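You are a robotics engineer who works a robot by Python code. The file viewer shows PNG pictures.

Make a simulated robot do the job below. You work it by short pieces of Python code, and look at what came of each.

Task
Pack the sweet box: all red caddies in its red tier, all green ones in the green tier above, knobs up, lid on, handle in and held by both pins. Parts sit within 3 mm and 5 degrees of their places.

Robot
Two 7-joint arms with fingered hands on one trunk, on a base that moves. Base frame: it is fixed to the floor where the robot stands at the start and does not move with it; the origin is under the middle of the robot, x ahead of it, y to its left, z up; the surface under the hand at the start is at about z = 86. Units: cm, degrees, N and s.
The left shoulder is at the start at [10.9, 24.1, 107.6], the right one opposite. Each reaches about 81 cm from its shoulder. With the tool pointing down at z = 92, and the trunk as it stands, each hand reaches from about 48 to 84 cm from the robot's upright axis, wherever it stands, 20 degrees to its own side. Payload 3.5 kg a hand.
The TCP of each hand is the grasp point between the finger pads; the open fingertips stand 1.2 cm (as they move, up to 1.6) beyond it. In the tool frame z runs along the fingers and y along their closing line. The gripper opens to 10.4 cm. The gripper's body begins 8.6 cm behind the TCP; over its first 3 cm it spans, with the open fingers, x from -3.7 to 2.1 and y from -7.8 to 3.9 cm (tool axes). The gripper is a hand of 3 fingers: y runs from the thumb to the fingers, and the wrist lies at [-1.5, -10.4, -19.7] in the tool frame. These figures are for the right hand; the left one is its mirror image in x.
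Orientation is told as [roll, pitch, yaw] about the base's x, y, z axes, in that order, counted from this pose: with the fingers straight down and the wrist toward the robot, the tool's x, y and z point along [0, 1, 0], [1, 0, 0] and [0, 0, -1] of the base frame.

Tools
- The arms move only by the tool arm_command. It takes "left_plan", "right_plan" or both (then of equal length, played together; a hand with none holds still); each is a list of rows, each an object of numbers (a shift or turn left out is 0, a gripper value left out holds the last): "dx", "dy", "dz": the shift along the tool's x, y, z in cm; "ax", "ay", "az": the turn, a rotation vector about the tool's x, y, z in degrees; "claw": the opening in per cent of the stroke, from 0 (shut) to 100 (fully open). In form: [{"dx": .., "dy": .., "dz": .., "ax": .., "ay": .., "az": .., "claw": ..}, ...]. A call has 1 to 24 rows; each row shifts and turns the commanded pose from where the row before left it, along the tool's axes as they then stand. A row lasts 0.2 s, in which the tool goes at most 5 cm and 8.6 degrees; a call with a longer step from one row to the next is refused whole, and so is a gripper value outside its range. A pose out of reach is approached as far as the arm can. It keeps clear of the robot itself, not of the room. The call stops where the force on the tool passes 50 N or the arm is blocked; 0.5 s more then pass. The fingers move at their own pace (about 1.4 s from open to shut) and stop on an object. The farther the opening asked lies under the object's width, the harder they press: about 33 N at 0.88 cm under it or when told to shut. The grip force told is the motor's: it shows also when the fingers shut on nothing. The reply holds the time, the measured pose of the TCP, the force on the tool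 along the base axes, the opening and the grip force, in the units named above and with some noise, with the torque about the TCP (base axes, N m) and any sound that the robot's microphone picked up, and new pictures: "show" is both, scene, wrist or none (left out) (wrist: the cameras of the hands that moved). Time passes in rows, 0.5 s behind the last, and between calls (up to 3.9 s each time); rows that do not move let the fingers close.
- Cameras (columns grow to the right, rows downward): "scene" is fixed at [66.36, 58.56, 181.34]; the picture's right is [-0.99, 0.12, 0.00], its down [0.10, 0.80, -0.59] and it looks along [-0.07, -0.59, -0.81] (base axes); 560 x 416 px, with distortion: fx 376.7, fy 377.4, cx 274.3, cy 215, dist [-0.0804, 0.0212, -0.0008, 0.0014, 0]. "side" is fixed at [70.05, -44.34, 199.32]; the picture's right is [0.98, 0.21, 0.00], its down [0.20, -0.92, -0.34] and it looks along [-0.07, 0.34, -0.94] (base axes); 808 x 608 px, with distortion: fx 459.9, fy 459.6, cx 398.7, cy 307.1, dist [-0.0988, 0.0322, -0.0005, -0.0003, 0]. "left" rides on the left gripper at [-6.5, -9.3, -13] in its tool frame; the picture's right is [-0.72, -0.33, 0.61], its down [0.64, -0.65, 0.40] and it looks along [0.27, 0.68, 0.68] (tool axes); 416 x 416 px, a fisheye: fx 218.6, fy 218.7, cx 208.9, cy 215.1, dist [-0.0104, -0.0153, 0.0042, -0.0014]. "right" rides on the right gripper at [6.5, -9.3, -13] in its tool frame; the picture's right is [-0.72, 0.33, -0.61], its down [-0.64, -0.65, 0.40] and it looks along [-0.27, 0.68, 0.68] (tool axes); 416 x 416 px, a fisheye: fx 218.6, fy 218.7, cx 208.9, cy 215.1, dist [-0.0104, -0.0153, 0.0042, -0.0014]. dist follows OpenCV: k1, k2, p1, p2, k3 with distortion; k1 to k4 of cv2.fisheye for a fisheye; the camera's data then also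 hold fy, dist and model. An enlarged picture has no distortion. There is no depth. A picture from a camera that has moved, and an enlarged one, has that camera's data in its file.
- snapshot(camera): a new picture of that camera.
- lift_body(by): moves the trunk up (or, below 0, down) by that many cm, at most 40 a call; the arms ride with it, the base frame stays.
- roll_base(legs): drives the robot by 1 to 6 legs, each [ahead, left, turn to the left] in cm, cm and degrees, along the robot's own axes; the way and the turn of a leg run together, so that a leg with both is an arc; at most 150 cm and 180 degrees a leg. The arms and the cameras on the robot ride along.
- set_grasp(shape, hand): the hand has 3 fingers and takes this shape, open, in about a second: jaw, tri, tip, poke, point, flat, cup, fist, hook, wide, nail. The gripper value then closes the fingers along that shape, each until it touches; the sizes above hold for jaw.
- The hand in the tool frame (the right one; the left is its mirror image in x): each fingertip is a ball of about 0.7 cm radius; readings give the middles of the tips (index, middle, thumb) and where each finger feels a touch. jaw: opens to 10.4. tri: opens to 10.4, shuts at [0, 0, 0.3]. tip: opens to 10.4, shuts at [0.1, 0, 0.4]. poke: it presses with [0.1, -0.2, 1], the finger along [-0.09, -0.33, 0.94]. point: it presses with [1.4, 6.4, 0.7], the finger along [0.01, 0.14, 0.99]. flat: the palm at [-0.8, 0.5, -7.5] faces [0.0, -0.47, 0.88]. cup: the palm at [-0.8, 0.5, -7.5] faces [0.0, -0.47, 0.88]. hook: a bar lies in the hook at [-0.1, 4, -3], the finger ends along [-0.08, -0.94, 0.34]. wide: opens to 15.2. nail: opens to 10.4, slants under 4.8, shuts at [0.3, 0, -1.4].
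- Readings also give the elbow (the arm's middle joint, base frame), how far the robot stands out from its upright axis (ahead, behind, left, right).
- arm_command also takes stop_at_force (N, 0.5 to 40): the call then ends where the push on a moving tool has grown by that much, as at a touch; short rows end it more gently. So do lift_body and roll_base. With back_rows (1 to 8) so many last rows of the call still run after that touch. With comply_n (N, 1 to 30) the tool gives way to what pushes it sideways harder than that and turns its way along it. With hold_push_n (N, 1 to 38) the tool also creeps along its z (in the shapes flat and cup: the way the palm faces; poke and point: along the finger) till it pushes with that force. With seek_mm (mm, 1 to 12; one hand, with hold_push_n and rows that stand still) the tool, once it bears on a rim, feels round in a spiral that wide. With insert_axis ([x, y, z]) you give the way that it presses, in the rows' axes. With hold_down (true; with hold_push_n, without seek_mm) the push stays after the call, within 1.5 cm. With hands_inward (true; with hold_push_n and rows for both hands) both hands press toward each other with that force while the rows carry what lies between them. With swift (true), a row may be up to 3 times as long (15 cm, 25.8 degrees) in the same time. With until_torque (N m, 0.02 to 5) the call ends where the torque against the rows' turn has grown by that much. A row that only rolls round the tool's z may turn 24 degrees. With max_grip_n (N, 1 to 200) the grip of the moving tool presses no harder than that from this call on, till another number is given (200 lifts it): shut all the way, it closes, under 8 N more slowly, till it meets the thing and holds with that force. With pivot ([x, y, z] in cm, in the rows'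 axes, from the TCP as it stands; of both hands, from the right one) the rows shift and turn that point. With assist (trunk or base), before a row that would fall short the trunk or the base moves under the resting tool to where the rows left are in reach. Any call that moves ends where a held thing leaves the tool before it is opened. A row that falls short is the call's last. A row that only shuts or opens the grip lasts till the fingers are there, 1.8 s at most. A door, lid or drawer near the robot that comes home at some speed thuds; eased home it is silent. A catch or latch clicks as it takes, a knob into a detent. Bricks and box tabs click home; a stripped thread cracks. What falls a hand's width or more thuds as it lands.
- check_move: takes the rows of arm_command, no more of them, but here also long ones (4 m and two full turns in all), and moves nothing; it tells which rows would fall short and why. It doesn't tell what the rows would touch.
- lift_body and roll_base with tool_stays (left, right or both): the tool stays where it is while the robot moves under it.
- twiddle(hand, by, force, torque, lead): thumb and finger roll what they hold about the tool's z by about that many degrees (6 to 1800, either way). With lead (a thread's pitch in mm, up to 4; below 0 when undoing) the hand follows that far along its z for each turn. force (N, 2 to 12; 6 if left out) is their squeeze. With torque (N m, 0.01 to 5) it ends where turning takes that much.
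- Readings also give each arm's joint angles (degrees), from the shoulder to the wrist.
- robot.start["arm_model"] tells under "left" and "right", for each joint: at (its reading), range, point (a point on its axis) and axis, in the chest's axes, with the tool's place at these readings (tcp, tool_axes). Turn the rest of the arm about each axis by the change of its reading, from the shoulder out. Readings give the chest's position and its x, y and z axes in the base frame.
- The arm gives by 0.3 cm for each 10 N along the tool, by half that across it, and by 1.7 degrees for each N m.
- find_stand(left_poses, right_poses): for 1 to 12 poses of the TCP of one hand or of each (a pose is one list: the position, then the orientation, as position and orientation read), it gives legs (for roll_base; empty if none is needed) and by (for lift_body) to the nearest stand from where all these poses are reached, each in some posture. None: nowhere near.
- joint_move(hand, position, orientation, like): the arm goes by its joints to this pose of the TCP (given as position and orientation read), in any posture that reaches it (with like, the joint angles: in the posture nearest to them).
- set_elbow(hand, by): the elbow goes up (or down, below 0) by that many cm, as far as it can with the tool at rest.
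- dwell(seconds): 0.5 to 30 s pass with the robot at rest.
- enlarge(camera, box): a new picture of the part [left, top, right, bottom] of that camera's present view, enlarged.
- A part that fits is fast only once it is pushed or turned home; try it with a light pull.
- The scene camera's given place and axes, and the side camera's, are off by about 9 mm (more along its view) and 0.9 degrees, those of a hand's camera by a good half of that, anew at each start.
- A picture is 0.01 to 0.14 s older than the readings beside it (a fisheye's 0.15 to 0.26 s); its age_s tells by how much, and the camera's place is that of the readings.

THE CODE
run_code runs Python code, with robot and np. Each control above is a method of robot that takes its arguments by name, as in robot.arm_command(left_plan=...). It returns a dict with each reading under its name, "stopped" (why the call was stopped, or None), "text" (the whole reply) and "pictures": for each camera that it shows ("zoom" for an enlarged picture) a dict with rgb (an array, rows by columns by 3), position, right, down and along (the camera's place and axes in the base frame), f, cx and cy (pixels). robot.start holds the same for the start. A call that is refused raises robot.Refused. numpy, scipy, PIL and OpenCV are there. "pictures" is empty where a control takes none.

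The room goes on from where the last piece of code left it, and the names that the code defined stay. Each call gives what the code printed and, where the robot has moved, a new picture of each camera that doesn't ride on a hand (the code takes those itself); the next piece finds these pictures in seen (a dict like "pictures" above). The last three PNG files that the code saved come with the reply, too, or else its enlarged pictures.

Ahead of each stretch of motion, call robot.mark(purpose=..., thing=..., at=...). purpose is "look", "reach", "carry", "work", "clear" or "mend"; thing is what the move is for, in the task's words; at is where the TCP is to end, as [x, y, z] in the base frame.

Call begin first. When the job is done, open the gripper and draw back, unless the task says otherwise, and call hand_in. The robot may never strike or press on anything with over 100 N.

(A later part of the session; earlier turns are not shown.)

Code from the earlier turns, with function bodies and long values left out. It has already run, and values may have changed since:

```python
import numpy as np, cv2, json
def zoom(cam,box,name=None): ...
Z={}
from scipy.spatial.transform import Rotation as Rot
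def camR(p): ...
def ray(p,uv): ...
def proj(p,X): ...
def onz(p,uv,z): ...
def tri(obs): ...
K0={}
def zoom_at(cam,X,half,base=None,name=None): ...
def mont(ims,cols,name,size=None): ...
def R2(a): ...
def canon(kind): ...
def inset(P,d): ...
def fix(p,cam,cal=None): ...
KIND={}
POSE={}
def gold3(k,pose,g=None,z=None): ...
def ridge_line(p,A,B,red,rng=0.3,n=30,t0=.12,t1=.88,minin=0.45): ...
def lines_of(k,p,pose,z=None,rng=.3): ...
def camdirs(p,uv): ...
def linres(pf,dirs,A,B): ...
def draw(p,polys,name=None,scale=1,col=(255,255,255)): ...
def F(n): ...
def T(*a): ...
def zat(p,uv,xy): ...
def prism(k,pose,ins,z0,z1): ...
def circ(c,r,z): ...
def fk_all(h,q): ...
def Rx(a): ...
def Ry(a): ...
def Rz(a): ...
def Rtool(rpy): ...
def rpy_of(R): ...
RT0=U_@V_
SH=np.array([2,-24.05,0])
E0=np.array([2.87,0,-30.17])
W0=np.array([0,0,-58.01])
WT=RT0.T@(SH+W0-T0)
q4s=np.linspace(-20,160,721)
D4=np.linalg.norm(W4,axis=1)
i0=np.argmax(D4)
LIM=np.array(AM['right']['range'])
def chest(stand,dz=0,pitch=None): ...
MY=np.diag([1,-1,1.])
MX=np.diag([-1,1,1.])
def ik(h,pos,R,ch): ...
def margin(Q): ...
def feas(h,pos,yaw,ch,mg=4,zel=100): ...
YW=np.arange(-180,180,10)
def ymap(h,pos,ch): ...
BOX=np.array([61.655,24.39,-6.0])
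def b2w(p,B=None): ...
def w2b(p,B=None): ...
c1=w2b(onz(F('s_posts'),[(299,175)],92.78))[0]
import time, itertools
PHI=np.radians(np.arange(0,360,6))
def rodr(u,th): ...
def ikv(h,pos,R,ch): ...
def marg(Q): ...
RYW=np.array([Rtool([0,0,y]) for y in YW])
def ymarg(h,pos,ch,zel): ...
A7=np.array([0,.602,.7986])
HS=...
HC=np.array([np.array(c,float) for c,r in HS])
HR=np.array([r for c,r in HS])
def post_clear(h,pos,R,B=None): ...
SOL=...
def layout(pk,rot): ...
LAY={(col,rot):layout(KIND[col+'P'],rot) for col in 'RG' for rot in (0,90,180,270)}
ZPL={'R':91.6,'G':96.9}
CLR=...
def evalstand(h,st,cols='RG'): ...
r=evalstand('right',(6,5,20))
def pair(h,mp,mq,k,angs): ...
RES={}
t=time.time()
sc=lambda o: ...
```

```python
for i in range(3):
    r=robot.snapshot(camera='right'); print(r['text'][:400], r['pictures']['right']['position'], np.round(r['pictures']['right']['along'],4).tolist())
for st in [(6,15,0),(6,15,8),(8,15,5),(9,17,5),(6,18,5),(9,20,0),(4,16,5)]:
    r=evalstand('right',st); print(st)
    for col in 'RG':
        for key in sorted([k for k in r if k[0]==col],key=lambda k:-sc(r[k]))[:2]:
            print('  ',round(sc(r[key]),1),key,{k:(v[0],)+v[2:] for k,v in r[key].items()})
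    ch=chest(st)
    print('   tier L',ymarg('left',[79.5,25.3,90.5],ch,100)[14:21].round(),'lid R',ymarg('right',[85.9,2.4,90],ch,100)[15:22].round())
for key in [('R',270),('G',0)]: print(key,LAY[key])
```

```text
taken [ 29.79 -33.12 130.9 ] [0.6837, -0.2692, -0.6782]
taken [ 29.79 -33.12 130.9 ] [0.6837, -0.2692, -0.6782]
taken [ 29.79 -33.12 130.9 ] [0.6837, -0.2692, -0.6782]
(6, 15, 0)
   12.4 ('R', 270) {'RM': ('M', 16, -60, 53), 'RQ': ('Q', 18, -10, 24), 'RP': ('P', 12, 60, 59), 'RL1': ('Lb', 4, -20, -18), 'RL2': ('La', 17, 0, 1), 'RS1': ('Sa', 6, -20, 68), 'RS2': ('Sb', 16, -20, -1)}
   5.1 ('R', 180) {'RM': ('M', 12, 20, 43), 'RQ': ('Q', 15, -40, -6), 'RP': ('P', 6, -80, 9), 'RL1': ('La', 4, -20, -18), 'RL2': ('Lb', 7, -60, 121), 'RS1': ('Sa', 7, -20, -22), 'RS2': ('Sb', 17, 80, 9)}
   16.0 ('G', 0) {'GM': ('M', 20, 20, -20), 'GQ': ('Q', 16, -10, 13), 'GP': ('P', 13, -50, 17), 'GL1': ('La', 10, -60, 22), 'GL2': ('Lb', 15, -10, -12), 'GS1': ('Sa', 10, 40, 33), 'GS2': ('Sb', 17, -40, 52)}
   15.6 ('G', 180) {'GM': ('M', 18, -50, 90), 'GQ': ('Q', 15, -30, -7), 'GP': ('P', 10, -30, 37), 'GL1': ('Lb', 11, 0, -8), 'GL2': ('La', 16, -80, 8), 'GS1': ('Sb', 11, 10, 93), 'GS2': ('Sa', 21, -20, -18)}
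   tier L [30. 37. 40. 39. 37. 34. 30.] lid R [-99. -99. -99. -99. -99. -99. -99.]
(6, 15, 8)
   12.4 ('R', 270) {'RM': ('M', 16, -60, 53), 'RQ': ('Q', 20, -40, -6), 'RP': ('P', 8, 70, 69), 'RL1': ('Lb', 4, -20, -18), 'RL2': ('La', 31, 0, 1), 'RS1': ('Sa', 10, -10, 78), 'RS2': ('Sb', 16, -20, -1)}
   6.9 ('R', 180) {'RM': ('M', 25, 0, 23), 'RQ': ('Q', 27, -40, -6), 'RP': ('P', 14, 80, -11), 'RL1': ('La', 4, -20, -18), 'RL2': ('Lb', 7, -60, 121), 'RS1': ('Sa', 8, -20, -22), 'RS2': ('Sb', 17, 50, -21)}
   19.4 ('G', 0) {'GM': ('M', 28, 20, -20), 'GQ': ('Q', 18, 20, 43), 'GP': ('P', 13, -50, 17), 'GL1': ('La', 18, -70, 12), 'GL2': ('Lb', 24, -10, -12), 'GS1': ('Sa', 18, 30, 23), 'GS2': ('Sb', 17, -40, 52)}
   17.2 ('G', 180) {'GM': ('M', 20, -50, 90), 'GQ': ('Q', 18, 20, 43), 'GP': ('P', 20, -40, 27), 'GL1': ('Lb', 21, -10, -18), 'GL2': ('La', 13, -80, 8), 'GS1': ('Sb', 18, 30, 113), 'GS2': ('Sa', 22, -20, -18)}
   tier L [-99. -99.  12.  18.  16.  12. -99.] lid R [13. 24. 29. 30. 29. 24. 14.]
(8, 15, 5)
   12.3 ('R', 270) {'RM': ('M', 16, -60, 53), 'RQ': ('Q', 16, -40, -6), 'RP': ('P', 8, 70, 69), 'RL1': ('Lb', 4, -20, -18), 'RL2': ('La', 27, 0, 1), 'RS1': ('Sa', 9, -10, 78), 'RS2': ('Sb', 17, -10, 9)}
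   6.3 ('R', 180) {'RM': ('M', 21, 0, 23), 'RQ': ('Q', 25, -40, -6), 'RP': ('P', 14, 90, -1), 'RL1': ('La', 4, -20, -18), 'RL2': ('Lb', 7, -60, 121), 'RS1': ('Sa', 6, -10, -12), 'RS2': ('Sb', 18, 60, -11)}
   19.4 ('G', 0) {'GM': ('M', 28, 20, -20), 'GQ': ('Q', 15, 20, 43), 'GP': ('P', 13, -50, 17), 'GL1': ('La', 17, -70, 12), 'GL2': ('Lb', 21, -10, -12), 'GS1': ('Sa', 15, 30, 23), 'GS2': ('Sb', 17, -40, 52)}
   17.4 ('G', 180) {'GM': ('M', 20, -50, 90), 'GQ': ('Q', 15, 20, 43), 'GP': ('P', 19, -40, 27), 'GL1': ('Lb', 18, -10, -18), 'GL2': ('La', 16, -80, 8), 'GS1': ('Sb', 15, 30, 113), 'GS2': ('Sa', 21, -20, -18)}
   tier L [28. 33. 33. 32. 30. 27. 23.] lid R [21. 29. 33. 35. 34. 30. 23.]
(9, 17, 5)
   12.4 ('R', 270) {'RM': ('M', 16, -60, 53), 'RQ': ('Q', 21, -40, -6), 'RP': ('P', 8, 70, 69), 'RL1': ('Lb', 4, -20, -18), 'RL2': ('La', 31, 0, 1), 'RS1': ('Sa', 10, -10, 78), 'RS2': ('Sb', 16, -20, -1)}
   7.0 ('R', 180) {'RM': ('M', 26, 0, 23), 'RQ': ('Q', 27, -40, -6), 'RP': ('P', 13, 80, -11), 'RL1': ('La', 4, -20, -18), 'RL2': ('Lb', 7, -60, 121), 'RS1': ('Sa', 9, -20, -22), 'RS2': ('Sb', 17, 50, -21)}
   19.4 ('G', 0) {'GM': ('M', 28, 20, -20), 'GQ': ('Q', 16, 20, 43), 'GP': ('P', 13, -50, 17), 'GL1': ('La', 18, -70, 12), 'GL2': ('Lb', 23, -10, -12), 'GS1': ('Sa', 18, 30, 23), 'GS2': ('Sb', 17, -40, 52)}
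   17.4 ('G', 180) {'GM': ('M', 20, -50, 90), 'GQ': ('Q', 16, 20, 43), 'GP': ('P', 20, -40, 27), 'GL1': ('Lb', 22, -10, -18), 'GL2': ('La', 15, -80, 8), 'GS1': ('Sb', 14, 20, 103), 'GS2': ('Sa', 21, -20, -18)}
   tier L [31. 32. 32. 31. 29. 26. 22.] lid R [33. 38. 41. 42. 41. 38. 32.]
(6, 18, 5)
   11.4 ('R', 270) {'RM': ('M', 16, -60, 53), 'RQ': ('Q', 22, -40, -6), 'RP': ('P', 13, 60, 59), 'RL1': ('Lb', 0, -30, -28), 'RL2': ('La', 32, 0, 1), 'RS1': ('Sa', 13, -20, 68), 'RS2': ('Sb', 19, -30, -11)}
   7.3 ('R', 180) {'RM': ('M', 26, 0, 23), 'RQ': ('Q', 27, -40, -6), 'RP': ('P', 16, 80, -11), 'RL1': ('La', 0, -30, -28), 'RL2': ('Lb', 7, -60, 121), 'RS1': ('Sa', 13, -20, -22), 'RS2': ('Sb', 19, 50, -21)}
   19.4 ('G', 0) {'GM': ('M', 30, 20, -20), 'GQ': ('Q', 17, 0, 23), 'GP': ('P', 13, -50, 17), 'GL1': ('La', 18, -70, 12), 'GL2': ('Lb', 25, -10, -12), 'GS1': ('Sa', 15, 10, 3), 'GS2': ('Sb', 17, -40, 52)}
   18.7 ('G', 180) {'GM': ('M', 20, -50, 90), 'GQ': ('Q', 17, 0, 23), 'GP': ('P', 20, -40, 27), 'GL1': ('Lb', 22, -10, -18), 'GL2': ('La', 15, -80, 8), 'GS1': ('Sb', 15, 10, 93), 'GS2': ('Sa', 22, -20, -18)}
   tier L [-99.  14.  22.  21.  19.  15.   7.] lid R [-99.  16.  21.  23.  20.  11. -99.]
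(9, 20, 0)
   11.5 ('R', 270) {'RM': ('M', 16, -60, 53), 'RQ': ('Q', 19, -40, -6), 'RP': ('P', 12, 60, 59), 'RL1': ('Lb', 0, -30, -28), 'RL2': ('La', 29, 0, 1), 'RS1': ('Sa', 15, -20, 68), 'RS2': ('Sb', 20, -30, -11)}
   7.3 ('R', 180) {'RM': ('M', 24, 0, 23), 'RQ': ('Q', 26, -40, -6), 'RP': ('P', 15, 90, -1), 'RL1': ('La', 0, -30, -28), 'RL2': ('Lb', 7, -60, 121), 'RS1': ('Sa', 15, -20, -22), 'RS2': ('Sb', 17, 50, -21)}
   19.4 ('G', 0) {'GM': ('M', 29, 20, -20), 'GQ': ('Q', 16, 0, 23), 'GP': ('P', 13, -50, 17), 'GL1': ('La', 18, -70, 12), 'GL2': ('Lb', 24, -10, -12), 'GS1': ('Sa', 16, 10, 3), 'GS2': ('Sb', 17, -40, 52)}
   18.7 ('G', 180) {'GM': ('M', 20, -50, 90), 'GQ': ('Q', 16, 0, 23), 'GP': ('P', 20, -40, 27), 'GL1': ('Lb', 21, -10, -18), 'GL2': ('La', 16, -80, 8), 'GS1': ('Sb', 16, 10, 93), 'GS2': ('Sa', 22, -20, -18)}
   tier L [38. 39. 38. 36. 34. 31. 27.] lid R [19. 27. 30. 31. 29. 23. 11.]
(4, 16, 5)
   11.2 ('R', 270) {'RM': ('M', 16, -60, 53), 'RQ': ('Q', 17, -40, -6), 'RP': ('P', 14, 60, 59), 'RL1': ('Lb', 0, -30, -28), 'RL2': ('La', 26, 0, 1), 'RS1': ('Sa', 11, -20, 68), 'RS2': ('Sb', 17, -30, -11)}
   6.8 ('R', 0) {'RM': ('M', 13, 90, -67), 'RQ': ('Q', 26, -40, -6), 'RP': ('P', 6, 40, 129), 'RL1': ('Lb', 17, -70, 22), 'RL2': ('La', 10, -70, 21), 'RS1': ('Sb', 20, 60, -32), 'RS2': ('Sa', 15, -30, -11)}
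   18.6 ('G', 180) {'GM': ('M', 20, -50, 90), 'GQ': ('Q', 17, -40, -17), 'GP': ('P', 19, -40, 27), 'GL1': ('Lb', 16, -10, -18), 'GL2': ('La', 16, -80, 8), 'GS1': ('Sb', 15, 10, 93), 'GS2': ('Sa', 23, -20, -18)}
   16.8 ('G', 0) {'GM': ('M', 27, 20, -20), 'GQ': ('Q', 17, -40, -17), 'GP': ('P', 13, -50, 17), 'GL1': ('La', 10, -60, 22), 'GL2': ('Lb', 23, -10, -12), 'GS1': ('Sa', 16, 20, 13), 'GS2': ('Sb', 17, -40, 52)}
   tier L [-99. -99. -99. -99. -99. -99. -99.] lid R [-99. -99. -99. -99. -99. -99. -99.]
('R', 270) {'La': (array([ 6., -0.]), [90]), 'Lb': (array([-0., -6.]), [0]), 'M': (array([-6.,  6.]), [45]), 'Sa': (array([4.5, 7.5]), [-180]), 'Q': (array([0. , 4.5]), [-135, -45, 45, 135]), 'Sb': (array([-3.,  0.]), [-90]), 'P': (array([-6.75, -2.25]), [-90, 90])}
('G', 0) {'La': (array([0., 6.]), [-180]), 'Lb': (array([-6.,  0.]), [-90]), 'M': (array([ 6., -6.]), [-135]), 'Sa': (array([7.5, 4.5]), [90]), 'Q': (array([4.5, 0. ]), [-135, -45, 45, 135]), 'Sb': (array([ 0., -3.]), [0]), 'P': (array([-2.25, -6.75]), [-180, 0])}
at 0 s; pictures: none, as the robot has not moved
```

```python
YW=np.arange(-180,180,5); RYW=np.array([Rtool([0,0,y]) for y in YW])
FS=np.array([[0,-1.65,.3],[0,-2.3,-1.2],[.1,1.65,.4],[.3,2.5,-1.2]]); FR=np.array([.7,.85,.7,.85])
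def wall_clear(c,yaw,h='right'):
    C=w2b((FS if h=='right' else FS@MX)@Rtool([0,0,yaw]).T+b2w(np.r_[c,0])[0]); return (9.05-abs(C[:,:2]).max(1)-FR).min()
CLR={(h,key,n):np.array([min(post_clear(h,b2w(np.r_[c,ZPL[key[0]]])[0],R)+.4,(wall_clear(c,y,h)+.1)*4) for R,y in zip(RYW,YW)]) for h in ['right'] for key,L in LAY.items() for n,(c,a) in L.items()}
RES={}; t=time.time()
for x,y in [(0,10),(0,15),(3,12),(3,17),(6,12),(6,16),(6,20),(9,15),(9,20),(12,20),(0,20)]:
    for hd in (-5,5,15,25,35):
        RES[x,y,hd]=evalstand('right',(x,y,hd))
print(time.time()-t)
for col in 'RG':
    L=sorted([(sc(o),st,key) for st,r in RES.items() for key,o in r.items() if key[0]==col],reverse=True)[:7]
    for s_,st,key in L: print(round(s_,1),st,key,{k:(v[0],)+v[2:] for k,v in RES[st][key].items()})
for st in [(6,16,5),(9,15,5),(9,20,5)]:
    print(st)
    for key,o in RES[st].items(): print('  ',round(sc(o),1),key,{k:(v[0],)+v[2:] for k,v in o.items()})
```

```text
('M', 19, -75, 38), 'RQ': ('Q', 26, -40, -6), 'RP': ('P', 14, 70, 69), 'RL1': ('Lb', 9, -25, -23), 'RL2': ('La', 17, 25, 26), 'RS1': ('Sa', 7, -90, -2), 'RS2': ('Sb', 18, -35, -16)}
12.1 (3, 17, 15) ('R', 270) {'RM': ('M', 19, -75, 38), 'RQ': ('Q', 32, -40, -6), 'RP': ('P', 15, 65, 64), 'RL1': ('Lb', 4, -35, -33), 'RL2': ('La', 17, 25, 26), 'RS1': ('Sa', 8, -90, -2), 'RS2': ('Sb', 20, -35, -16)}
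12.0 (9, 20, 15) ('R', 270) {'RM': ('M', 19, -75, 38), 'RQ': ('Q', 29, -40, -6), 'RP': ('P', 12, 70, 69), 'RL1': ('Lb', 9, -25, -23), 'RL2': ('La', 17, 25, 26), 'RS1': ('Sa', 8, -90, -2), 'RS2': ('Sb', 20, -35, -16)}
11.4 (12, 20, -5) ('R', 270) {'RM': ('M', 19, -75, 38), 'RQ': ('Q', 15, -35, -1), 'RP': ('P', 13, 70, 69), 'RL1': ('Lb', 10, -20, -18), 'RL2': ('La', 17, 25, 26), 'RS1': ('Sa', 6, -90, -2), 'RS2': ('Sb', 16, -35, -16)}
11.3 (6, 16, 5) ('R', 270) {'RM': ('M', 19, -75, 38), 'RQ': ('Q', 18, -40, -6), 'RP': ('P', 14, 70, 69), 'RL1': ('Lb', 11, -15, -13), 'RL2': ('La', 17, 25, 26), 'RS1': ('Sa', 6, -90, -2), 'RS2': ('Sb', 16, -25, -6)}
10.9 (6, 16, 35) ('R', 270) {'RM': ('M', 13, -75, 38), 'RQ': ('Q', 24, -40, -6), 'RP': ('P', 6, 70, 69), 'RL1': ('Lb', 7, -30, -28), 'RL2': ('La', 17, 25, 26), 'RS1': ('Sa', 8, -90, -2), 'RS2': ('Sb', 17, -35, -16)}
10.8 (6, 16, 25) ('R', 270) {'RM': ('M', 19, -75, 38), 'RQ': ('Q', 29, -40, -6), 'RP': ('P', 10, 70, 69), 'RL1': ('Lb', 10, -20, -18), 'RL2': ('La', 17, 25, 26), 'RS1': ('Sa', 5, -85, 3), 'RS2': ('Sb', 18, -35, -16)}
19.8 (9, 20, 5) ('G', 0) {'GM': ('M', 18, -10, -50), 'GQ': ('Q', 16, 10, 33), 'GP': ('P', 16, -40, 27), 'GL1': ('La', 15, -60, 22), 'GL2': ('Lb', 17, 25, 23), 'GS1': ('Sa', 24, 75, 68), 'GS2': ('Sb', 23, -40, 52)}
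19.8 (9, 15, 15) ('G', 0) {'GM': ('M', 18, -10, -50), 'GQ': ('Q', 16, 35, 58), 'GP': ('P', 15, -40, 27), 'GL1': ('La', 15, -60, 22), 'GL2': ('Lb', 17, 25, 23), 'GS1': ('Sa', 22, 75, 68), 'GS2': ('Sb', 23, -40, 52)}
19.8 (6, 20, 15) ('G', 0) {'GM': ('M', 18, -10, -50), 'GQ': ('Q', 15, 0, 23), 'GP': ('P', 15, -40, 27), 'GL1': ('La', 15, -60, 22), 'GL2': ('Lb', 17, 25, 23), 'GS1': ('Sa', 24, 75, 68), 'GS2': ('Sb', 23, -40, 52)}
19.8 (6, 20, 5) ('G', 0) {'GM': ('M', 18, -10, -50), 'GQ': ('Q', 15, -40, -17), 'GP': ('P', 16, -40, 27), 'GL1': ('La', 15, -60, 22), 'GL2': ('Lb', 17, 25, 23), 'GS1': ('Sa', 24, 75, 68), 'GS2': ('Sb', 23, -40, 52)}
19.8 (6, 16, 15) ('G', 0) {'GM': ('M', 18, -10, -50), 'GQ': ('Q', 17, 20, 43), 'GP': ('P', 16, -40, 27), 'GL1': ('La', 15, -60, 22), 'GL2': ('Lb', 17, 25, 23), 'GS1': ('Sa', 24, 75, 68), 'GS2': ('Sb', 23, -40, 52)}
19.8 (6, 16, 5) ('G', 0) {'GM': ('M', 15, -10, -50), 'GQ': ('Q', 16, 5, 28), 'GP': ('P', 16, -40, 27), 'GL1': ('La', 15, -60, 22), 'GL2': ('Lb', 17, 25, 23), 'GS1': ('Sa', 18, 75, 68), 'GS2': ('Sb', 23, -40, 52)}
19.8 (6, 12, 15) ('G', 0) {'GM': ('M', 18, -10, -50), 'GQ': ('Q', 15, 30, 53), 'GP': ('P', 16, -40, 27), 'GL1': ('La', 15, -60, 22), 'GL2': ('Lb', 17, 25, 23), 'GS1': ('Sa', 24, 75, 68), 'GS2': ('Sb', 23, -40, 52)}
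(6, 16, 5)
   8.3 ('R', 0) {'RM': ('M', 15, 95, -62), 'RQ': ('Q', 26, -40, -6), 'RP': ('P', 1, 65, -26), 'RL1': ('Lb', 16, -65, 27), 'RL2': ('La', 16, -70, 21), 'RS1': ('Sb', 19, 55, -37), 'RS2': ('Sa', 24, 55, 74)}
   -2.3 ('R', 90) {'RM': ('M', 16, 15, -52), 'RQ': ('Q', 21, -40, -6), 'RP': ('P', 16, 75, 74), 'RL1': ('Lb', -6, -85, 97), 'RL2': ('La', 14, -60, 121), 'RS1': ('Sb', 17, 0, -2), 'RS2': ('Sa', 0, -100, 9)}
   10.5 ('R', 180) {'RM': ('M', 16, 0, 23), 'RQ': ('Q', 26, -40, -6), 'RP': ('P', 15, 90, -1), 'RL1': ('La', 11, -15, -13), 'RL2': ('Lb', 14, -60, 121), 'RS1': ('Sa', 10, 100, 98), 'RS2': ('Sb', 15, 50, -21)}
   11.3 ('R', 270) {'RM': ('M', 19, -75, 38), 'RQ': ('Q', 18, -40, -6), 'RP': ('P', 14, 70, 69), 'RL1': ('Lb', 11, -15, -13), 'RL2': ('La', 17, 25, 26), 'RS1': ('Sa', 6, -90, -2), 'RS2': ('Sb', 16, -25, -6)}
   19.8 ('G', 0) {'GM': ('M', 15, -10, -50), 'GQ': ('Q', 16, 5, 28), 'GP': ('P', 16, -40, 27), 'GL1': ('La', 15, -60, 22), 'GL2': ('Lb', 17, 25, 23), 'GS1': ('Sa', 18, 75, 68), 'GS2': ('Sb', 23, -40, 52)}
   12.8 ('G', 90) {'GM': ('M', 19, -25, 25), 'GQ': ('Q', 16, 5, 28), 'GP': ('P', 17, 70, 47), 'GL1': ('La', 24, -75, 97), 'GL2': ('Lb', 16, -65, 23), 'GS1': ('Sa', 10, -90, -7), 'GS2': ('Sb', 21, -80, 102)}
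   10.1 ('G', 180) {'GM': ('M', 19, -25, 115), 'GQ': ('Q', 16, 5, 28), 'GP': ('P', 15, -50, 17), 'GL1': ('Lb', 3, -35, -43), 'GL2': ('La', 16, -65, 23), 'GS1': ('Sa', 14, -100, 73), 'GS2': ('Sb', 11, 60, -28)}
   13.7 ('G', 270) {'GM': ('M', 12, 65, -65), 'GQ': ('Q', 16, 5, 28), 'GP': ('P', 19, 75, 52), 'GL1': ('Lb', 15, -60, 22), 'GL2': ('La', 15, -85, 93), 'GS1': ('Sa', 18, 75, -22), 'GS2': ('Sb', 21, -20, -18)}
(9, 15, 5)
   8.3 ('R', 0) {'RM': ('M', 15, 100, -57), 'RQ': ('Q', 23, -40, -6), 'RP': ('P', 1, 65, -26), 'RL1': ('Lb', 16, -65, 27), 'RL2': ('La', 16, -70, 21), 'RS1': ('Sb', 18, 55, -37), 'RS2': ('Sa', 24, 55, 74)}
   -2.9 ('R', 90) {'RM': ('M', 16, 15, -52), 'RQ': ('Q', 21, -40, -6), 'RP': ('P', 13, 85, 84), 'RL1': ('Lb', -6, -85, 97), 'RL2': ('La', 14, -60, 121), 'RS1': ('Sb', 17, 10, 8), 'RS2': ('Sa', 0, -100, 9)}
   10.4 ('R', 180) {'RM': ('M', 16, 0, 23), 'RQ': ('Q', 25, -40, -6), 'RP': ('P', 15, 95, 4), 'RL1': ('La', 11, -15, -13), 'RL2': ('Lb', 14, -60, 121), 'RS1': ('Sa', 10, 100, 98), 'RS2': ('Sb', 16, 55, -16)}
   7.2 ('R', 270) {'RM': ('M', 19, -75, 38), 'RQ': ('Q', 17, -40, -6), 'RP': ('P', 7, 70, 69), 'RL1': ('Lb', 11, -15, -13), 'RL2': ('La', 17, 25, 26), 'RS1': ('Sb', 13, -130, 48), 'RS2': ('Sa', 10, 70, -1)}
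   19.7 ('G', 0) {'GM': ('M', 15, -10, -50), 'GQ': ('Q', 15, 25, 48), 'GP': ('P', 16, -40, 27), 'GL1': ('La', 15, -60, 22), 'GL2': ('Lb', 17, 25, 23), 'GS1': ('Sa', 21, 75, 68), 'GS2': ('Sb', 23, -40, 52)}
   12.5 ('G', 90) {'GM': ('M', 19, -25, 25), 'GQ': ('Q', 15, 25, 48), 'GP': ('P', 17, 70, 47), 'GL1': ('La', 30, -75, 97), 'GL2': ('Lb', 16, -65, 23), 'GS1': ('Sb', 16, 35, 28), 'GS2': ('Sa', 6, 75, -13)}
   14.3 ('G', 180) {'GM': ('M', 19, -25, 115), 'GQ': ('Q', 15, 25, 48), 'GP': ('P', 15, -50, 17), 'GL1': ('Lb', 7, 25, 17), 'GL2': ('La', 16, -65, 23), 'GS1': ('Sb', 16, 35, 118), 'GS2': ('Sa', 19, 70, 72)}
   14.2 ('G', 270) {'GM': ('M', 13, 70, -60), 'GQ': ('Q', 15, 25, 48), 'GP': ('P', 20, 75, 52), 'GL1': ('Lb', 15, -60, 22), 'GL2': ('La', 15, -80, 98), 'GS1': ('Sa', 18, 75, -22), 'GS2': ('Sb', 19, -20, -18)}
(9, 20, 5)
   8.3 ('R', 0) {'RM': ('M', 14, 90, -67), 'RQ': ('Q', 30, -40, -6), 'RP': ('P', 1, 65, -26), 'RL1': ('Lb', 16, -65, 27), 'RL2': ('La', 16, -70, 21), 'RS1': ('Sb', 23, 55, -37), 'RS2': ('Sa', 24, 55, 74)}
   -2.5 ('R', 90) {'RM': ('M', 19, 15, -52), 'RQ': ('Q', 21, -40, -6), 'RP': ('P', 16, 75, 74), 'RL1': ('La', -1, -25, -113), 'RL2': ('Lb', 16, -70, 21), 'RS1': ('Sb', 18, -15, -17), 'RS2': ('Sa', 0, -100, 9)}
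   10.5 ('R', 180) {'RM': ('M', 16, 0, 23), 'RQ': ('Q', 33, -40, -6), 'RP': ('P', 16, 75, -16), 'RL1': ('La', 9, -25, -23), 'RL2': ('Lb', 14, -60, 121), 'RS1': ('Sa', 10, 100, 98), 'RS2': ('Sb', 20, 45, -26)}
   12.2 ('R', 270) {'RM': ('M', 19, -75, 38), 'RQ': ('Q', 26, -40, -6), 'RP': ('P', 14, 70, 69), 'RL1': ('Lb', 9, -25, -23), 'RL2': ('La', 17, 25, 26), 'RS1': ('Sa', 7, -90, -2), 'RS2': ('Sb', 18, -35, -16)}
   19.8 ('G', 0) {'GM': ('M', 18, -10, -50), 'GQ': ('Q', 16, 10, 33), 'GP': ('P', 16, -40, 27), 'GL1': ('La', 15, -60, 22), 'GL2': ('Lb', 17, 25, 23), 'GS1': ('Sa', 24, 75, 68), 'GS2': ('Sb', 23, -40, 52)}
   12.2 ('G', 90) {'GM': ('M', 19, -25, 25), 'GQ': ('Q', 16, 10, 33), 'GP': ('P', 17, 70, 47), 'GL1': ('La', 32, -75, 97), 'GL2': ('Lb', 16, -65, 23), 'GS1': ('Sa', 11, -100, -17), 'GS2': ('Sb', 22, -80, 102)}
   11.2 ('G', 180) {'GM': ('M', 19, -25, 115), 'GQ': ('Q', 16, 10, 33), 'GP': ('P', 18, -50, 17), 'GL1': ('Lb', 12, -40, -48), 'GL2': ('La', 16, -65, 23), 'GS1': ('Sa', 11, -100, 73), 'GS2': ('Sb', 17, 55, -33)}
   8.0 ('G', 270) {'GM': ('M', 4, 55, -75), 'GQ': ('Q', 16, 10, 33), 'GP': ('P', 14, 75, 52), 'GL1': ('La', 12, -40, -48), 'GL2': ('Lb', 16, 70, -22), 'GS1': ('Sa', 18, 75, -22), 'GS2': ('Sb', 23, -20, -18)}
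at 0 s; pictures: none, as the robot has not moved
```

```python
def rows_from(p0,R0,poses,claws=None):
    rows=[]; p=np.array(p0,float); R=R0
    for i,(q,Q) in enumerate(poses):
        d=R.T@(np.array(q)-p); a=np.degrees(Rot.from_matrix(R.T@Q).as_rotvec())
        row=dict(dx=float(d[0]),dy=float(d[1]),dz=float(d[2]),ax=float(a[0]),ay=float(a[1]),az=float(a[2]))
        if claws is not None and claws[i] is not None: row['claw']=float(claws[i])
        rows.append(row); p=np.array(q,float); R=Q
    return rows
def emu(st,seq,h='right',cur=(0,0,0),start=None):
    A=Rz(cur[2])@Rz(-st[2]); poses=[(A@(np.array(p[:3],float)-[st[0],st[1],0])+[cur[0],cur[1],0],A@(Rtool([0,0,p[3]]) if len(p)==4 else Rtool(p[3:]))) for p in seq]
    s0=start or robot.start
    r=robot.check_move(**{h+'_plan':rows_from(s0[h+'_position'],Rtool(s0[h+'_orientation']),poses)})
    return r['text'].split('\n')[0][:420]
PLAN={'RL2':(270,'La',20),'RL1':(270,'Lb',-18),'RS1':(270,'Sa',-90),'RP':(270,'P',68),'RS2':(270,'Sb',-25),'RQ':(270,'Q',-40),'RM':(270,'M',-72),
      'GL1':(0,'La',-60),'GL2':(0,'Lb',20),'GS1':(0,'Sa',80),'GP':(0,'P',-25),'GS2':(0,'Sb',-45),'GQ':(0,'Q',15),'GM':(0,'M',75)}
def target(k):
    rot,n,yp=PLAN[k]; c,angs=LAY[k[0],rot][n]
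    ds=[(a+BOX[2]-POSE[k][2]+180)%360-180 for a in angs]; i=int(np.argmin([abs(d-25) for d in ds]))
    return c,angs[i],yp,yp+ds[i]
def cyc(k):
    c,a,yp,yq=target(k); P=POSE[k][:2]; Qw=b2w(np.r_[c,0])[0,:2]
    return [[*P,98,yp],[*P,90.3,yp],[*P,97,yp],[*(P+Qw)/2,111,(yp+yq)/2],[*Qw,111,yq],[*Qw,ZPL[k[0]],yq],[*Qw,108,yq]]
ST=(7,17.5,5)
order=list(PLAN)
for i,k in enumerate(order):
    seq=(cyc(order[i-1])[-3:] if i else [])+cyc(k)
    if i: seq=[[55,-15,108,10]]+seq[:3]+[list((np.array(seq[2])+seq[3])/2+[0,0,5,0])]+seq[3:]
    print(k,np.round(target(k)[2:]),emu(ST,seq))
```

```text
RL2 [20. 21.] right hand would fall short: row 5, 6, 7 (row 5: joint 2 at its end (1 is at the shoulder); short by 18.2 cm and 0.0 degrees; another posture of the arm reaches the last pose; with assist the robot looks for a place from which the rows are in reach)
RL1 [-18. -16.] right hand would fall short: row 2, 3, 4, 5, 10, 11, 12 (row 2: joint 2 at its end (1 is at the shoulder); short by 12.6 cm and 3.0 degrees; the last pose is in reach with the trunk moved by 5.0 cm; with assist the robot looks for a place from which the rows are in reach)
RS1 [-90.  -2.] right hand would fall short: row 2, 3, 4, 5, 10, 11, 12 (row 2: joint 2 at its end (1 is at the shoulder); short by 9.8 cm and 8.0 degrees; another posture of the arm reaches the last pose; with assist the robot looks for a place from which the rows are in reach)
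RP [68. 67.] right hand would fall short: row 2, 3, 4, 5, 10, 11, 12 (row 2: joint 2 at its end (1 is at the shoulder); short by 21.7 cm and 5.0 degrees; another posture of the arm reaches the last pose; with assist the robot looks for a place from which the rows are in reach)
RS2 [-25.  -6.] right hand would fall short: row 2, 3, 4, 10, 11, 12 (row 2: joint 2 at its end (1 is at the shoulder); short by 4.8 cm and 7.0 degrees; the last pose is in reach with the trunk moved by -5.0 cm; with assist the robot looks for a place from which the rows are in reach)
RQ [-40.  -6.] right hand would fall short: row 2, 3, 4, 5, 10, 11, 12 (row 2: joint 2 at its end (1 is at the shoulder); short by 14.1 cm and 6.0 degrees; another posture of the arm reaches the last pose; with assist the robot looks for a place from which the rows are in reach)
RM [-72.  41.] right hand would fall short: row 2, 3, 4, 5, 10, 11, 12 (row 2: joint 2 at its end (1 is at the shoulder); short by 18.6 cm and 6.0 degrees; the last pose is in reach with the trunk moved by 5.0 cm; with assist the robot looks for a place from which the rows are in reach)
GL1 [-60.  22.] right hand would fall short: row 2, 3, 4, 5, 10, 11, 12 (row 2: joint 2 at its end (1 is at the shoulder); short by 15.2 cm and 10.0 degrees; another posture of the arm reaches the last pose; with assist the robot looks for a place from which the rows are in reach)
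GL2 [20. 18.] right hand would fall short: row 2, 3, 4, 5, 10, 11, 12 (row 2: joint 2 at its end (1 is at the shoulder); short by 17.3 cm and 5.0 degrees; the last pose is in reach with the trunk moved by -5.0 cm; with assist the robot looks for a place from which the rows are in reach)
GS1 [80. 73.] right hand would fall short: row 2, 3, 4, 5, 10, 11, 12 (row 2: joint 2 at its end (1 is at the shoulder); short by 11.3 cm and 3.0 degrees; another posture of the arm reaches the last pose; with assist the robot looks for a place from which the rows are in reach)
GP [-25.  42.] right hand would fall short: row 2, 3, 4, 5, 10, 11, 12 (row 2: joint 2 at its end (1 is at the shoulder); short by 15.4 cm and 21.0 degrees; another posture of the arm reaches the last pose; with assist the robot looks for a place from which the rows are in reach)
GS2 [-45.  47.] right hand would fall short: row 2, 3, 4, 10, 11, 12 (row 2: joint 2 at its end (1 is at the shoulder); short by 2.1 cm and 2.0 degrees; another posture of the arm reaches the last pose; with assist the robot looks for a place from which the rows are in reach)
GQ [15. 38.] right hand would fall short: row 2, 3, 4, 5, 10, 11, 12 (row 2: joint 2 at its end (1 is at the shoulder); short by 6.2 cm and 7.0 degrees; another posture of the arm reaches the last pose; with assist the robot looks for a place from which the rows are in reach)
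GM [75. 35.] right hand would fall short: row 2, 3, 4, 5, 6, 7, 8, 10, 11, 12 (row 2: joint 2 at its end (1 is at the shoulder); short by 11.0 cm and 7.0 degrees; another posture of the arm reaches the last pose; with assist the robot looks for a place from which the rows are in reach)
at 0 s; pictures: scene, side
```

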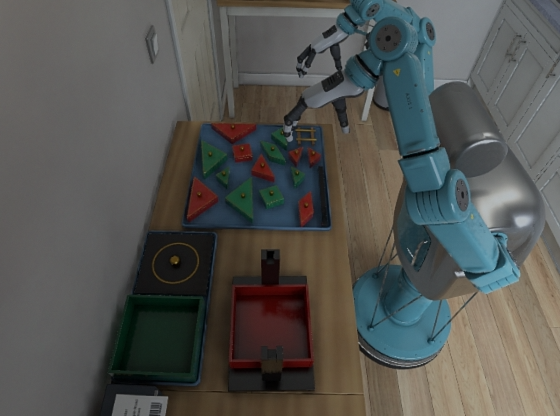

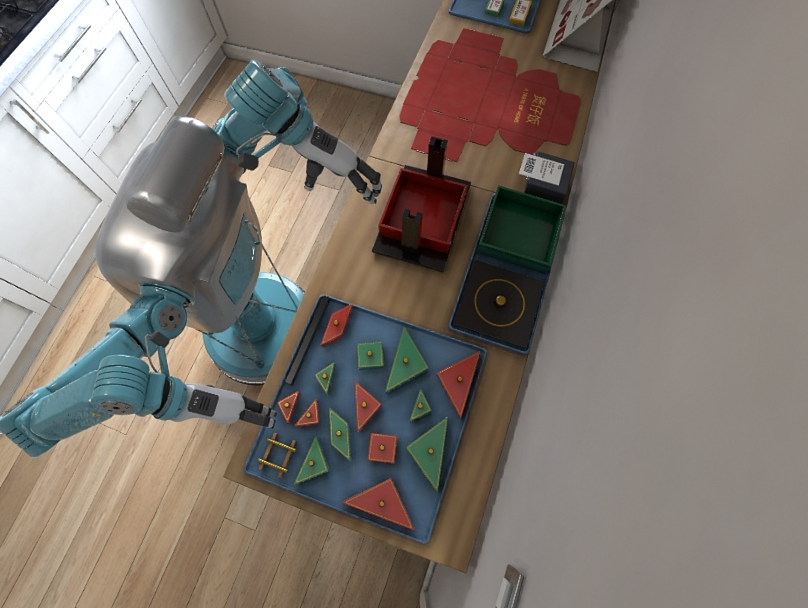

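```python
def emuL(st,seq):
    seq=[[p[0],-p[1],p[2],-p[3]] for p in seq]
    return emu((st[0],-st[1],-st[2]),seq,'left').replace('left hand would fall short','').replace('; with assist the robot looks for a place from which the rows are in reach','')
for i,k in enumerate(order):
    seq=(cyc(order[i-1])[-3:] if i else [])+cyc(k)
    if i: seq=[[62,0,108,10]]+seq[:3]+[list((np.array(seq[2])+seq[3])/2+[0,0,5,0])]+seq[3:]
    print(k,np.round(target(k)[2:]),emuL(ST,seq))
```

```text
RL2 [20. 21.] every row is in reach
RL1 [-18. -16.] every row is in reach
RS1 [-90.  -2.] : row 6, 7, 8, 9 (row 6: joint 1, 6 at its end (1 is at the shoulder); short by 25.4 cm and 30.0 degrees; another posture of the arm reaches the last pose)
RP [68. 67.] every row is in reach
RS2 [-25.  -6.] every row is in reach
RQ [-40.  -6.] every row is in reach
RM [-72.  41.] every row is in reach
GL1 [-60.  22.] every row is in reach
GL2 [20. 18.] every row is in reach
GS1 [80. 73.] every row is in reach
GP [-25.  42.] every row is in reach
GS2 [-45.  47.] every row is in reach
GQ [15. 38.] every row is in reach
GM [75. 35.] : row 6, 7, 8 (row 6: joint 3, 6 at its end (1 is at the shoulder); short by 1.6 cm and 1.0 degrees; another posture of the arm reaches the last pose)
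at 0 s; pictures: scene, side
```

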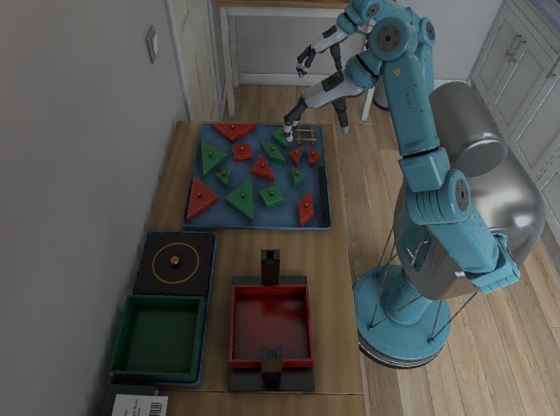

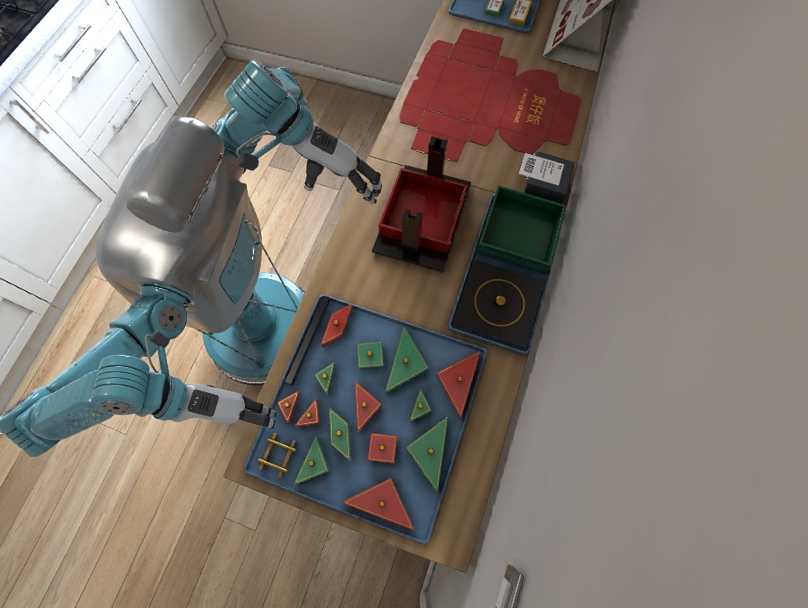

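```python
def cyc2(k,c,yp,yq):
    P=POSE[k][:2]; Qw=b2w(np.r_[c,0])[0,:2]
    pre=[62,-5,108,10]
    return [pre,[*(P+pre[:2])/2,104,(yp+10)/2],[*P,98,yp],[*P,90.3,yp],[*P,97,yp],[*(P+Qw)/2+[6,0],110,(yp+yq)/2],[*Qw,111,yq],[*Qw,ZPL[k[0]],yq],[*Qw,108,yq]]
for st in [ST,(4,18,8)]:
    print(st)
    for yp in (100,115,130,145,160):
        yq=yp-182; c=np.array([-3.,0]); print('RS1 Sb',yp,yq,round(post_clear('right',b2w(np.r_[c,91.6])[0],Rtool([0,0,yq])),1),emuL(st,cyc2('RS1',c,yp,yq)))
    for yp in (55,65,75):
        yq=yp-71; c=np.array([4.5,7.5]); print('RS2 Sa',yp,yq,round(post_clear('right',b2w(np.r_[c,91.6])[0],Rtool([0,0,yq])),1),round(wall_clear(c,yq),2),emuL(st,cyc2('RS2',c,yp,yq)))
    for yp in (-10,10,60,70):
        yq=yp-40; c=np.array([6,-6]); print('GM',yp,yq,round(post_clear('right',b2w(np.r_[c,96.9])[0],Rtool([0,0,yq])),1),round(wall_clear(c,yq),2),emuL(st,cyc2('GM',c,yp,yq)))
    for yp in (-70,-80,-90):
        yq=yp+88; c=np.array([4.5,7.5]); print('RS1 Sa',yp,yq,round(post_clear('right',b2w(np.r_[c,91.6])[0],Rtool([0,0,yq])),1),round(wall_clear(c,yq),2),emuL(st,cyc2('RS1',c,yp,yq)))
```

```text
(7, 17.5, 5)
RS1 Sb 100 -82 -2.1 : row 7, 8, 9 (row 7: joint 2, 6 at its end (1 is at the shoulder); short by 2.1 cm and 6.0 degrees; no clear posture reaches the last pose from here; it does with the base 10.0 cm ahead and 0.0 to the left; it does with the tool turned by [-1.0, -15.0, 0.0] degrees about the base axes)
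RS1 Sb 115 -67 -2.1 : row 7, 8, 9 (row 7: joint 2 at its end (1 is at the shoulder); short by 16.9 cm and 52.0 degrees; another posture of the arm reaches the last pose)
RS1 Sb 130 -52 0.6 : row 7, 8, 9 (row 7: joint 2 at its end (1 is at the shoulder); short by 15.2 cm and 45.0 degrees; another posture of the arm reaches the last pose)
RS1 Sb 145 -37 3.5 : row 3, 4, 5, 6 (row 3: joint 6 at its end (1 is at the shoulder); short by 11.9 cm and 41.0 degrees; another posture of the arm reaches the last pose)
RS1 Sb 160 -22 6.1 : row 3, 4, 5, 6 (row 3: joint 6 at its end (1 is at the shoulder); short by 13.4 cm and 52.0 degrees; another posture of the arm reaches the last pose)
RS2 Sa 55 -16 -1.3 0.3 every row is in reach
RS2 Sa 65 -6 -0.2 0.4 every row is in reach
RS2 Sa 75 4 0.7 -0.03 every row is in reach
GM -10 -50 2.6 0.19 every row is in reach
GM 10 -30 2.5 -0.21 every row is in reach
GM 60 20 0.7 0.08 every row is in reach
GM 70 30 0.1 0.35 : row 3 (row 3: joint 6 at its end (1 is at the shoulder); short by 0.7 cm and 1.0 degrees; another posture of the arm reaches the last pose)
RS1 Sa -70 18 1.6 -0.59 : row 7, 8, 9 (row 7: joint 2 at its end (1 is at the shoulder); short by 24.8 cm and 32.0 degrees; another posture of the arm reaches the last pose)
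RS1 Sa -80 8 0.9 -0.2 : row 7, 8, 9 (row 7: joint 2 at its end (1 is at the shoulder); short by 27.2 cm and 35.0 degrees; another posture of the arm reaches the last pose)
RS1 Sa -90 -2 0.2 0.23 : row 3, 4, 5, 6 (row 3: joint 1, 6 at its end (1 is at the shoulder); short by 17.7 cm and 46.0 degrees; another posture of the arm reaches the last pose)
(4, 18, 8)
RS1 Sb 100 -82 -2.1 : row 7, 8, 9 (row 7: joint 2, 6 at its end (1 is at the shoulder); short by 1.7 cm and 5.0 degrees; no clear posture reaches the last pose from here; it does with the base 10.0 cm ahead and 0.0 to the left; it does with the tool turned by [0.0, -15.0, 0.0] degrees about the base axes)
RS1 Sb 115 -67 -2.1 : row 7, 8, 9 (row 7: joint 2 at its end (1 is at the shoulder); short by 15.6 cm and 46.0 degrees; another posture of the arm reaches the last pose)
RS1 Sb 130 -52 0.6 : row 7, 8, 9 (row 7: joint 2 at its end (1 is at the shoulder); short by 13.8 cm and 42.0 degrees; another posture of the arm reaches the last pose)
RS1 Sb 145 -37 3.5 : row 3, 4, 5, 6 (row 3: joint 6 at its end (1 is at the shoulder); short by 12.8 cm and 44.0 degrees; another posture of the arm reaches the last pose)
RS1 Sb 160 -22 6.1 : row 3, 4, 5, 6 (row 3: joint 1, 6 at its end (1 is at the shoulder); short by 13.5 cm and 52.0 degrees; another posture of the arm reaches the last pose)
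RS2 Sa 55 -16 -1.3 0.3 every row is in reach
RS2 Sa 65 -6 -0.2 0.4 every row is in reach
RS2 Sa 75 4 0.7 -0.03 every row is in reach
GM -10 -50 2.6 0.19 every row is in reach
GM 10 -30 2.5 -0.21 every row is in reach
GM 60 20 0.7 0.08 : row 3, 4, 5 (row 3: joint 6 at its end (1 is at the shoulder); short by 1.2 cm and 1.0 degrees; another posture of the arm reaches the last pose)
GM 70 30 0.1 0.35 : row 3, 4, 5 (row 3: joint 6 at its end (1 is at the shoulder); short by 3.0 cm and 4.0 degrees; another posture of the arm reaches the last pose)
RS1 Sa -70 18 1.6 -0.59 : row 7, 8, 9 (row 7: joint 2 at its end (1 is at the shoulder); short by 22.3 cm and 29.0 degrees; another posture of the arm reaches the last pose)
RS1 Sa -80 8 0.9 -0.2 : row 7, 8, 9 (row 7: joint 2 at its end (1 is at the shoulder); short by 24.7 cm and 32.0 degrees; another posture of the arm reaches the last pose)
RS1 Sa -90 -2 0.2 0.23 : row 3, 4, 5, 6 (row 3: joint 6 at its end (1 is at the shoulder); short by 18.0 cm and 47.0 degrees; another posture of the arm reaches the last pose)
at 0 s; pictures: scene, side
```

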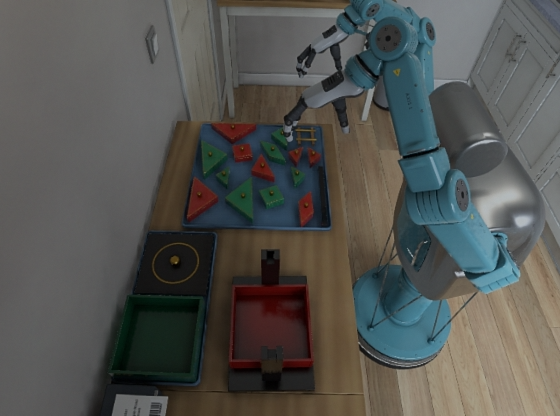

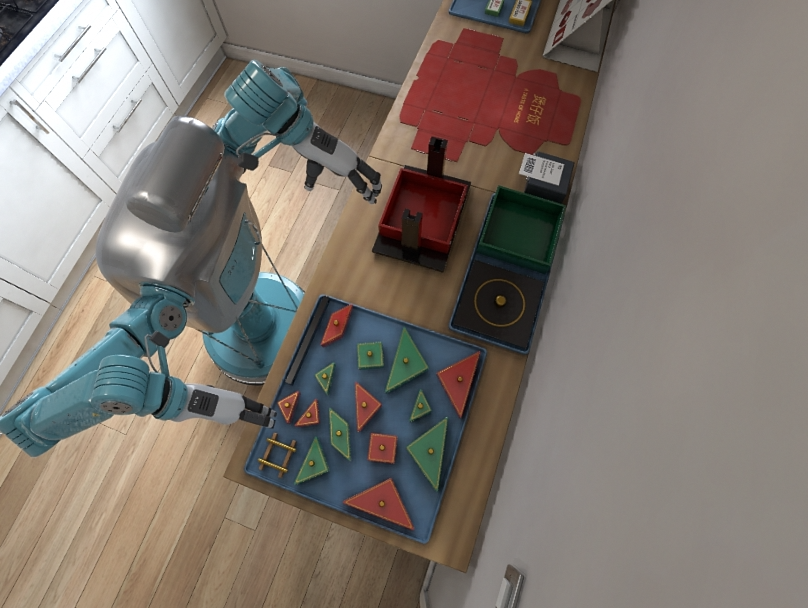

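```python
def pose6(p):
    p=list(p); return np.array(p if len(p)==6 else p[:3]+[0,0,p[3]],float)
def curve(nodes,blend):
    pts=[nodes[0]]; sw=np.array([1,1,1,.55,.55,.55])
    for i in range(1,len(nodes)-1):
        a,b,c=nodes[i-1],nodes[i],nodes[i+1]; r=blend[i-1] if np.ndim(blend) else blend
        la=np.linalg.norm((a-b)*sw); lc=np.linalg.norm((c-b)*sw)
        A=b+(a-b)*min(.5,r/max(la,1e-6)); C=b+(c-b)*min(.5,r/max(lc,1e-6))
        pts+=list(np.linspace(pts[-1],A,20)[1:]); t=np.linspace(0,1,20)[1:,None]; pts+=list((1-t)**2*A+2*t*(1-t)*b+t**2*C)
    pts+=list(np.linspace(pts[-1],nodes[-1],20)[1:]); return np.array(pts)
def timed(start,wps,blend=4,v=4.6,w=8.0,ramp=3):
    C=curve([pose6(start)]+[pose6(p) for p in wps],blend); d=np.diff(C,axis=0)
    ds=np.maximum(np.linalg.norm(d[:,:3],axis=1)/v,np.linalg.norm(d[:,3:],axis=1)/w)+1e-9; s=np.r_[0,np.cumsum(ds)]
    n=1
    while True:
        i=np.arange(n); sp=np.minimum(1,np.minimum(i+1,n-i)/(ramp+.5))
        if sp.sum()>=s[-1]: break
        n+=1
    sk=np.cumsum(sp)/sp.sum()*s[-1]
    return np.array([np.interp(sk,s,C[:,j]) for j in range(6)]).T
CMD={'left':np.array([49.28,.25,130.2,0,0,0]),'right':np.array([39.08,-39.55,117.64,0,0,0])}
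LAST=robot.start; LOG=[]
def meas(r,h): return np.r_[r[h+'_position'],r[h+'_orientation']]
def mkrows(h,P,claw=None,start=None):
    s=CMD[h] if start is None else start
    cl=claw if (claw is None or np.ndim(claw)) else [claw]*len(P)
    return rows_from(s[:3],Rtool(s[3:]),[(p[:3],Rtool(p[3:])) for p in P],cl)
def check(h,wps,**kw):
    P=timed(CMD[h],wps,**kw)
    if len(P)>24: P=P[np.linspace(0,len(P)-1,24).round().astype(int)]
    return robot.check_move(**{h+'_plan':mkrows(h,P)})['text'].split('\n')[0]
def report(r,h):
    print(h,'t',r.get('clock'),'stop',r['stopped'],'| pos',r[h+'_position'],r[h+'_orientation'],'err',meas(r,h)-CMD[h],'\n   F',r[h+'_force'],'T',r[h+'_ft_torque'],'open',r[h+'_opening'],'grip',r[h+'_grip_force'],'elbow',r[h+'_elbow'],'q',r[h+'_joint angles'])
    base=set(robot.start)|{'pictures'}
    ex={k:v for k,v in r.items() if k not in base and not k.startswith('at ')}
    if ex: print('   ',ex)
def play(h,P,claw=None,quiet=False,**kw):
    global LAST
    rows=mkrows(h,P,claw); assert len(rows)<=24,len(rows)
    r=getattr(robot,'arm_command')(**{h+'_plan':rows},**kw); LAST=r
    CMD[h]=np.array(P[-1],float)
    if not quiet or r['stopped']: report(r,h)
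    LOG.append((h,CMD[h].copy(),meas(r,h),r['stopped']))
    if r['stopped']: CMD[h]=meas(r,h)
    return r
def go(h,wps,claw=None,blend=4,v=4.6,w=8.0,ramp=3,**kw):
    return play(h,timed(CMD[h],wps,blend,v,w,ramp),claw,**kw)
print(check('left',[[48,37,118,0]]))
ch=chest(ST); tgt=[74,-20,106]
Q,El,Wp=ik('right',tgt,Rtool([0,0,20]),ch); ok=(margin(Q)>5)&(Q[:,5]<0)
for q,e in zip(Q[ok][::2],El[ok][::2]): print(q.round(),e.round())
```

```text
every row is in reach
[  93.   38.  -11.   64.   45. -106.  -17.] [ 46. -21. 106.]
[  93.   32.   -2.   64.   36. -110.  -22.] [ 47. -19. 105.]
[ 110.    1.   59.   64.  -43. -107.  -63.] [ 50.  -6. 112.]
[ 115.   -2.   68.   64.  -53. -103.  -67.] [ 49.  -5. 114.]
[120.  -3.  77.  64. -62. -99. -70.] [ 49.  -4. 116.]
[125.  -4.  86.  64. -70. -94. -72.] [ 48.  -4. 118.]
[130.  -4.  95.  64. -79. -88. -73.] [ 47.  -4. 120.]
[135.  -3. 104.  64. -87. -83. -74.] [ 46.  -4. 122.]
[140.  -2. 113.  64. -95. -77. -74.] [ 45.  -5. 124.]
[ 144.    1.  121.   64. -104.  -72.  -73.] [ 44.  -6. 126.]
[ 149.    4.  130.   64. -113.  -67.  -71.] [ 43.  -8. 127.]
[ 152.    7.  138.   64. -123.  -62.  -68.] [ 42.  -9. 128.]
[ 151.   51. -135.   64.  125.  -61.  -13.] [ 37. -26. 121.]
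[ 144.   54. -121.   64.  115.  -66.  -10.] [ 38. -27. 119.]
[ 136.   56. -106.   64.  106.  -71.   -8.] [ 38. -28. 117.]
[127.  57. -89.  64.  97. -76.  -7.] [ 39. -28. 115.]
[118.  56. -73.  64.  89. -82.  -7.] [ 40. -27. 113.]
[110.  54. -58.  64.  81. -87.  -7.] [ 41. -27. 111.]
[103.  51. -44.  64.  72. -92.  -9.] [ 42. -26. 109.]
[ 98.  47. -32.  64.  64. -97. -11.] [ 43. -25. 108.]
[  95.   42.  -21.   64.   55. -102.  -14.] [ 44. -23. 107.]
[-20. 140.  17.  64. 153. -52. -26.] [ 37. -23. 125.]
[-22. 135.  27.  64. 141. -55. -20.] [ 37. -25. 124.]
[-26. 131.  39.  64. 130. -59. -15.] [ 37. -26. 122.]
[-32. 127.  52.  64. 120. -63. -12.] [ 37. -27. 120.]
[-40. 124.  66.  64. 110. -68.  -9.] [ 38. -27. 118.]
[-48. 123.  82.  64. 102. -73.  -8.] [ 39. -28. 116.]
[-58. 123.  99.  64.  93. -79.  -7.] [ 40. -28. 114.]
at 0 s; pictures: scene, side
```

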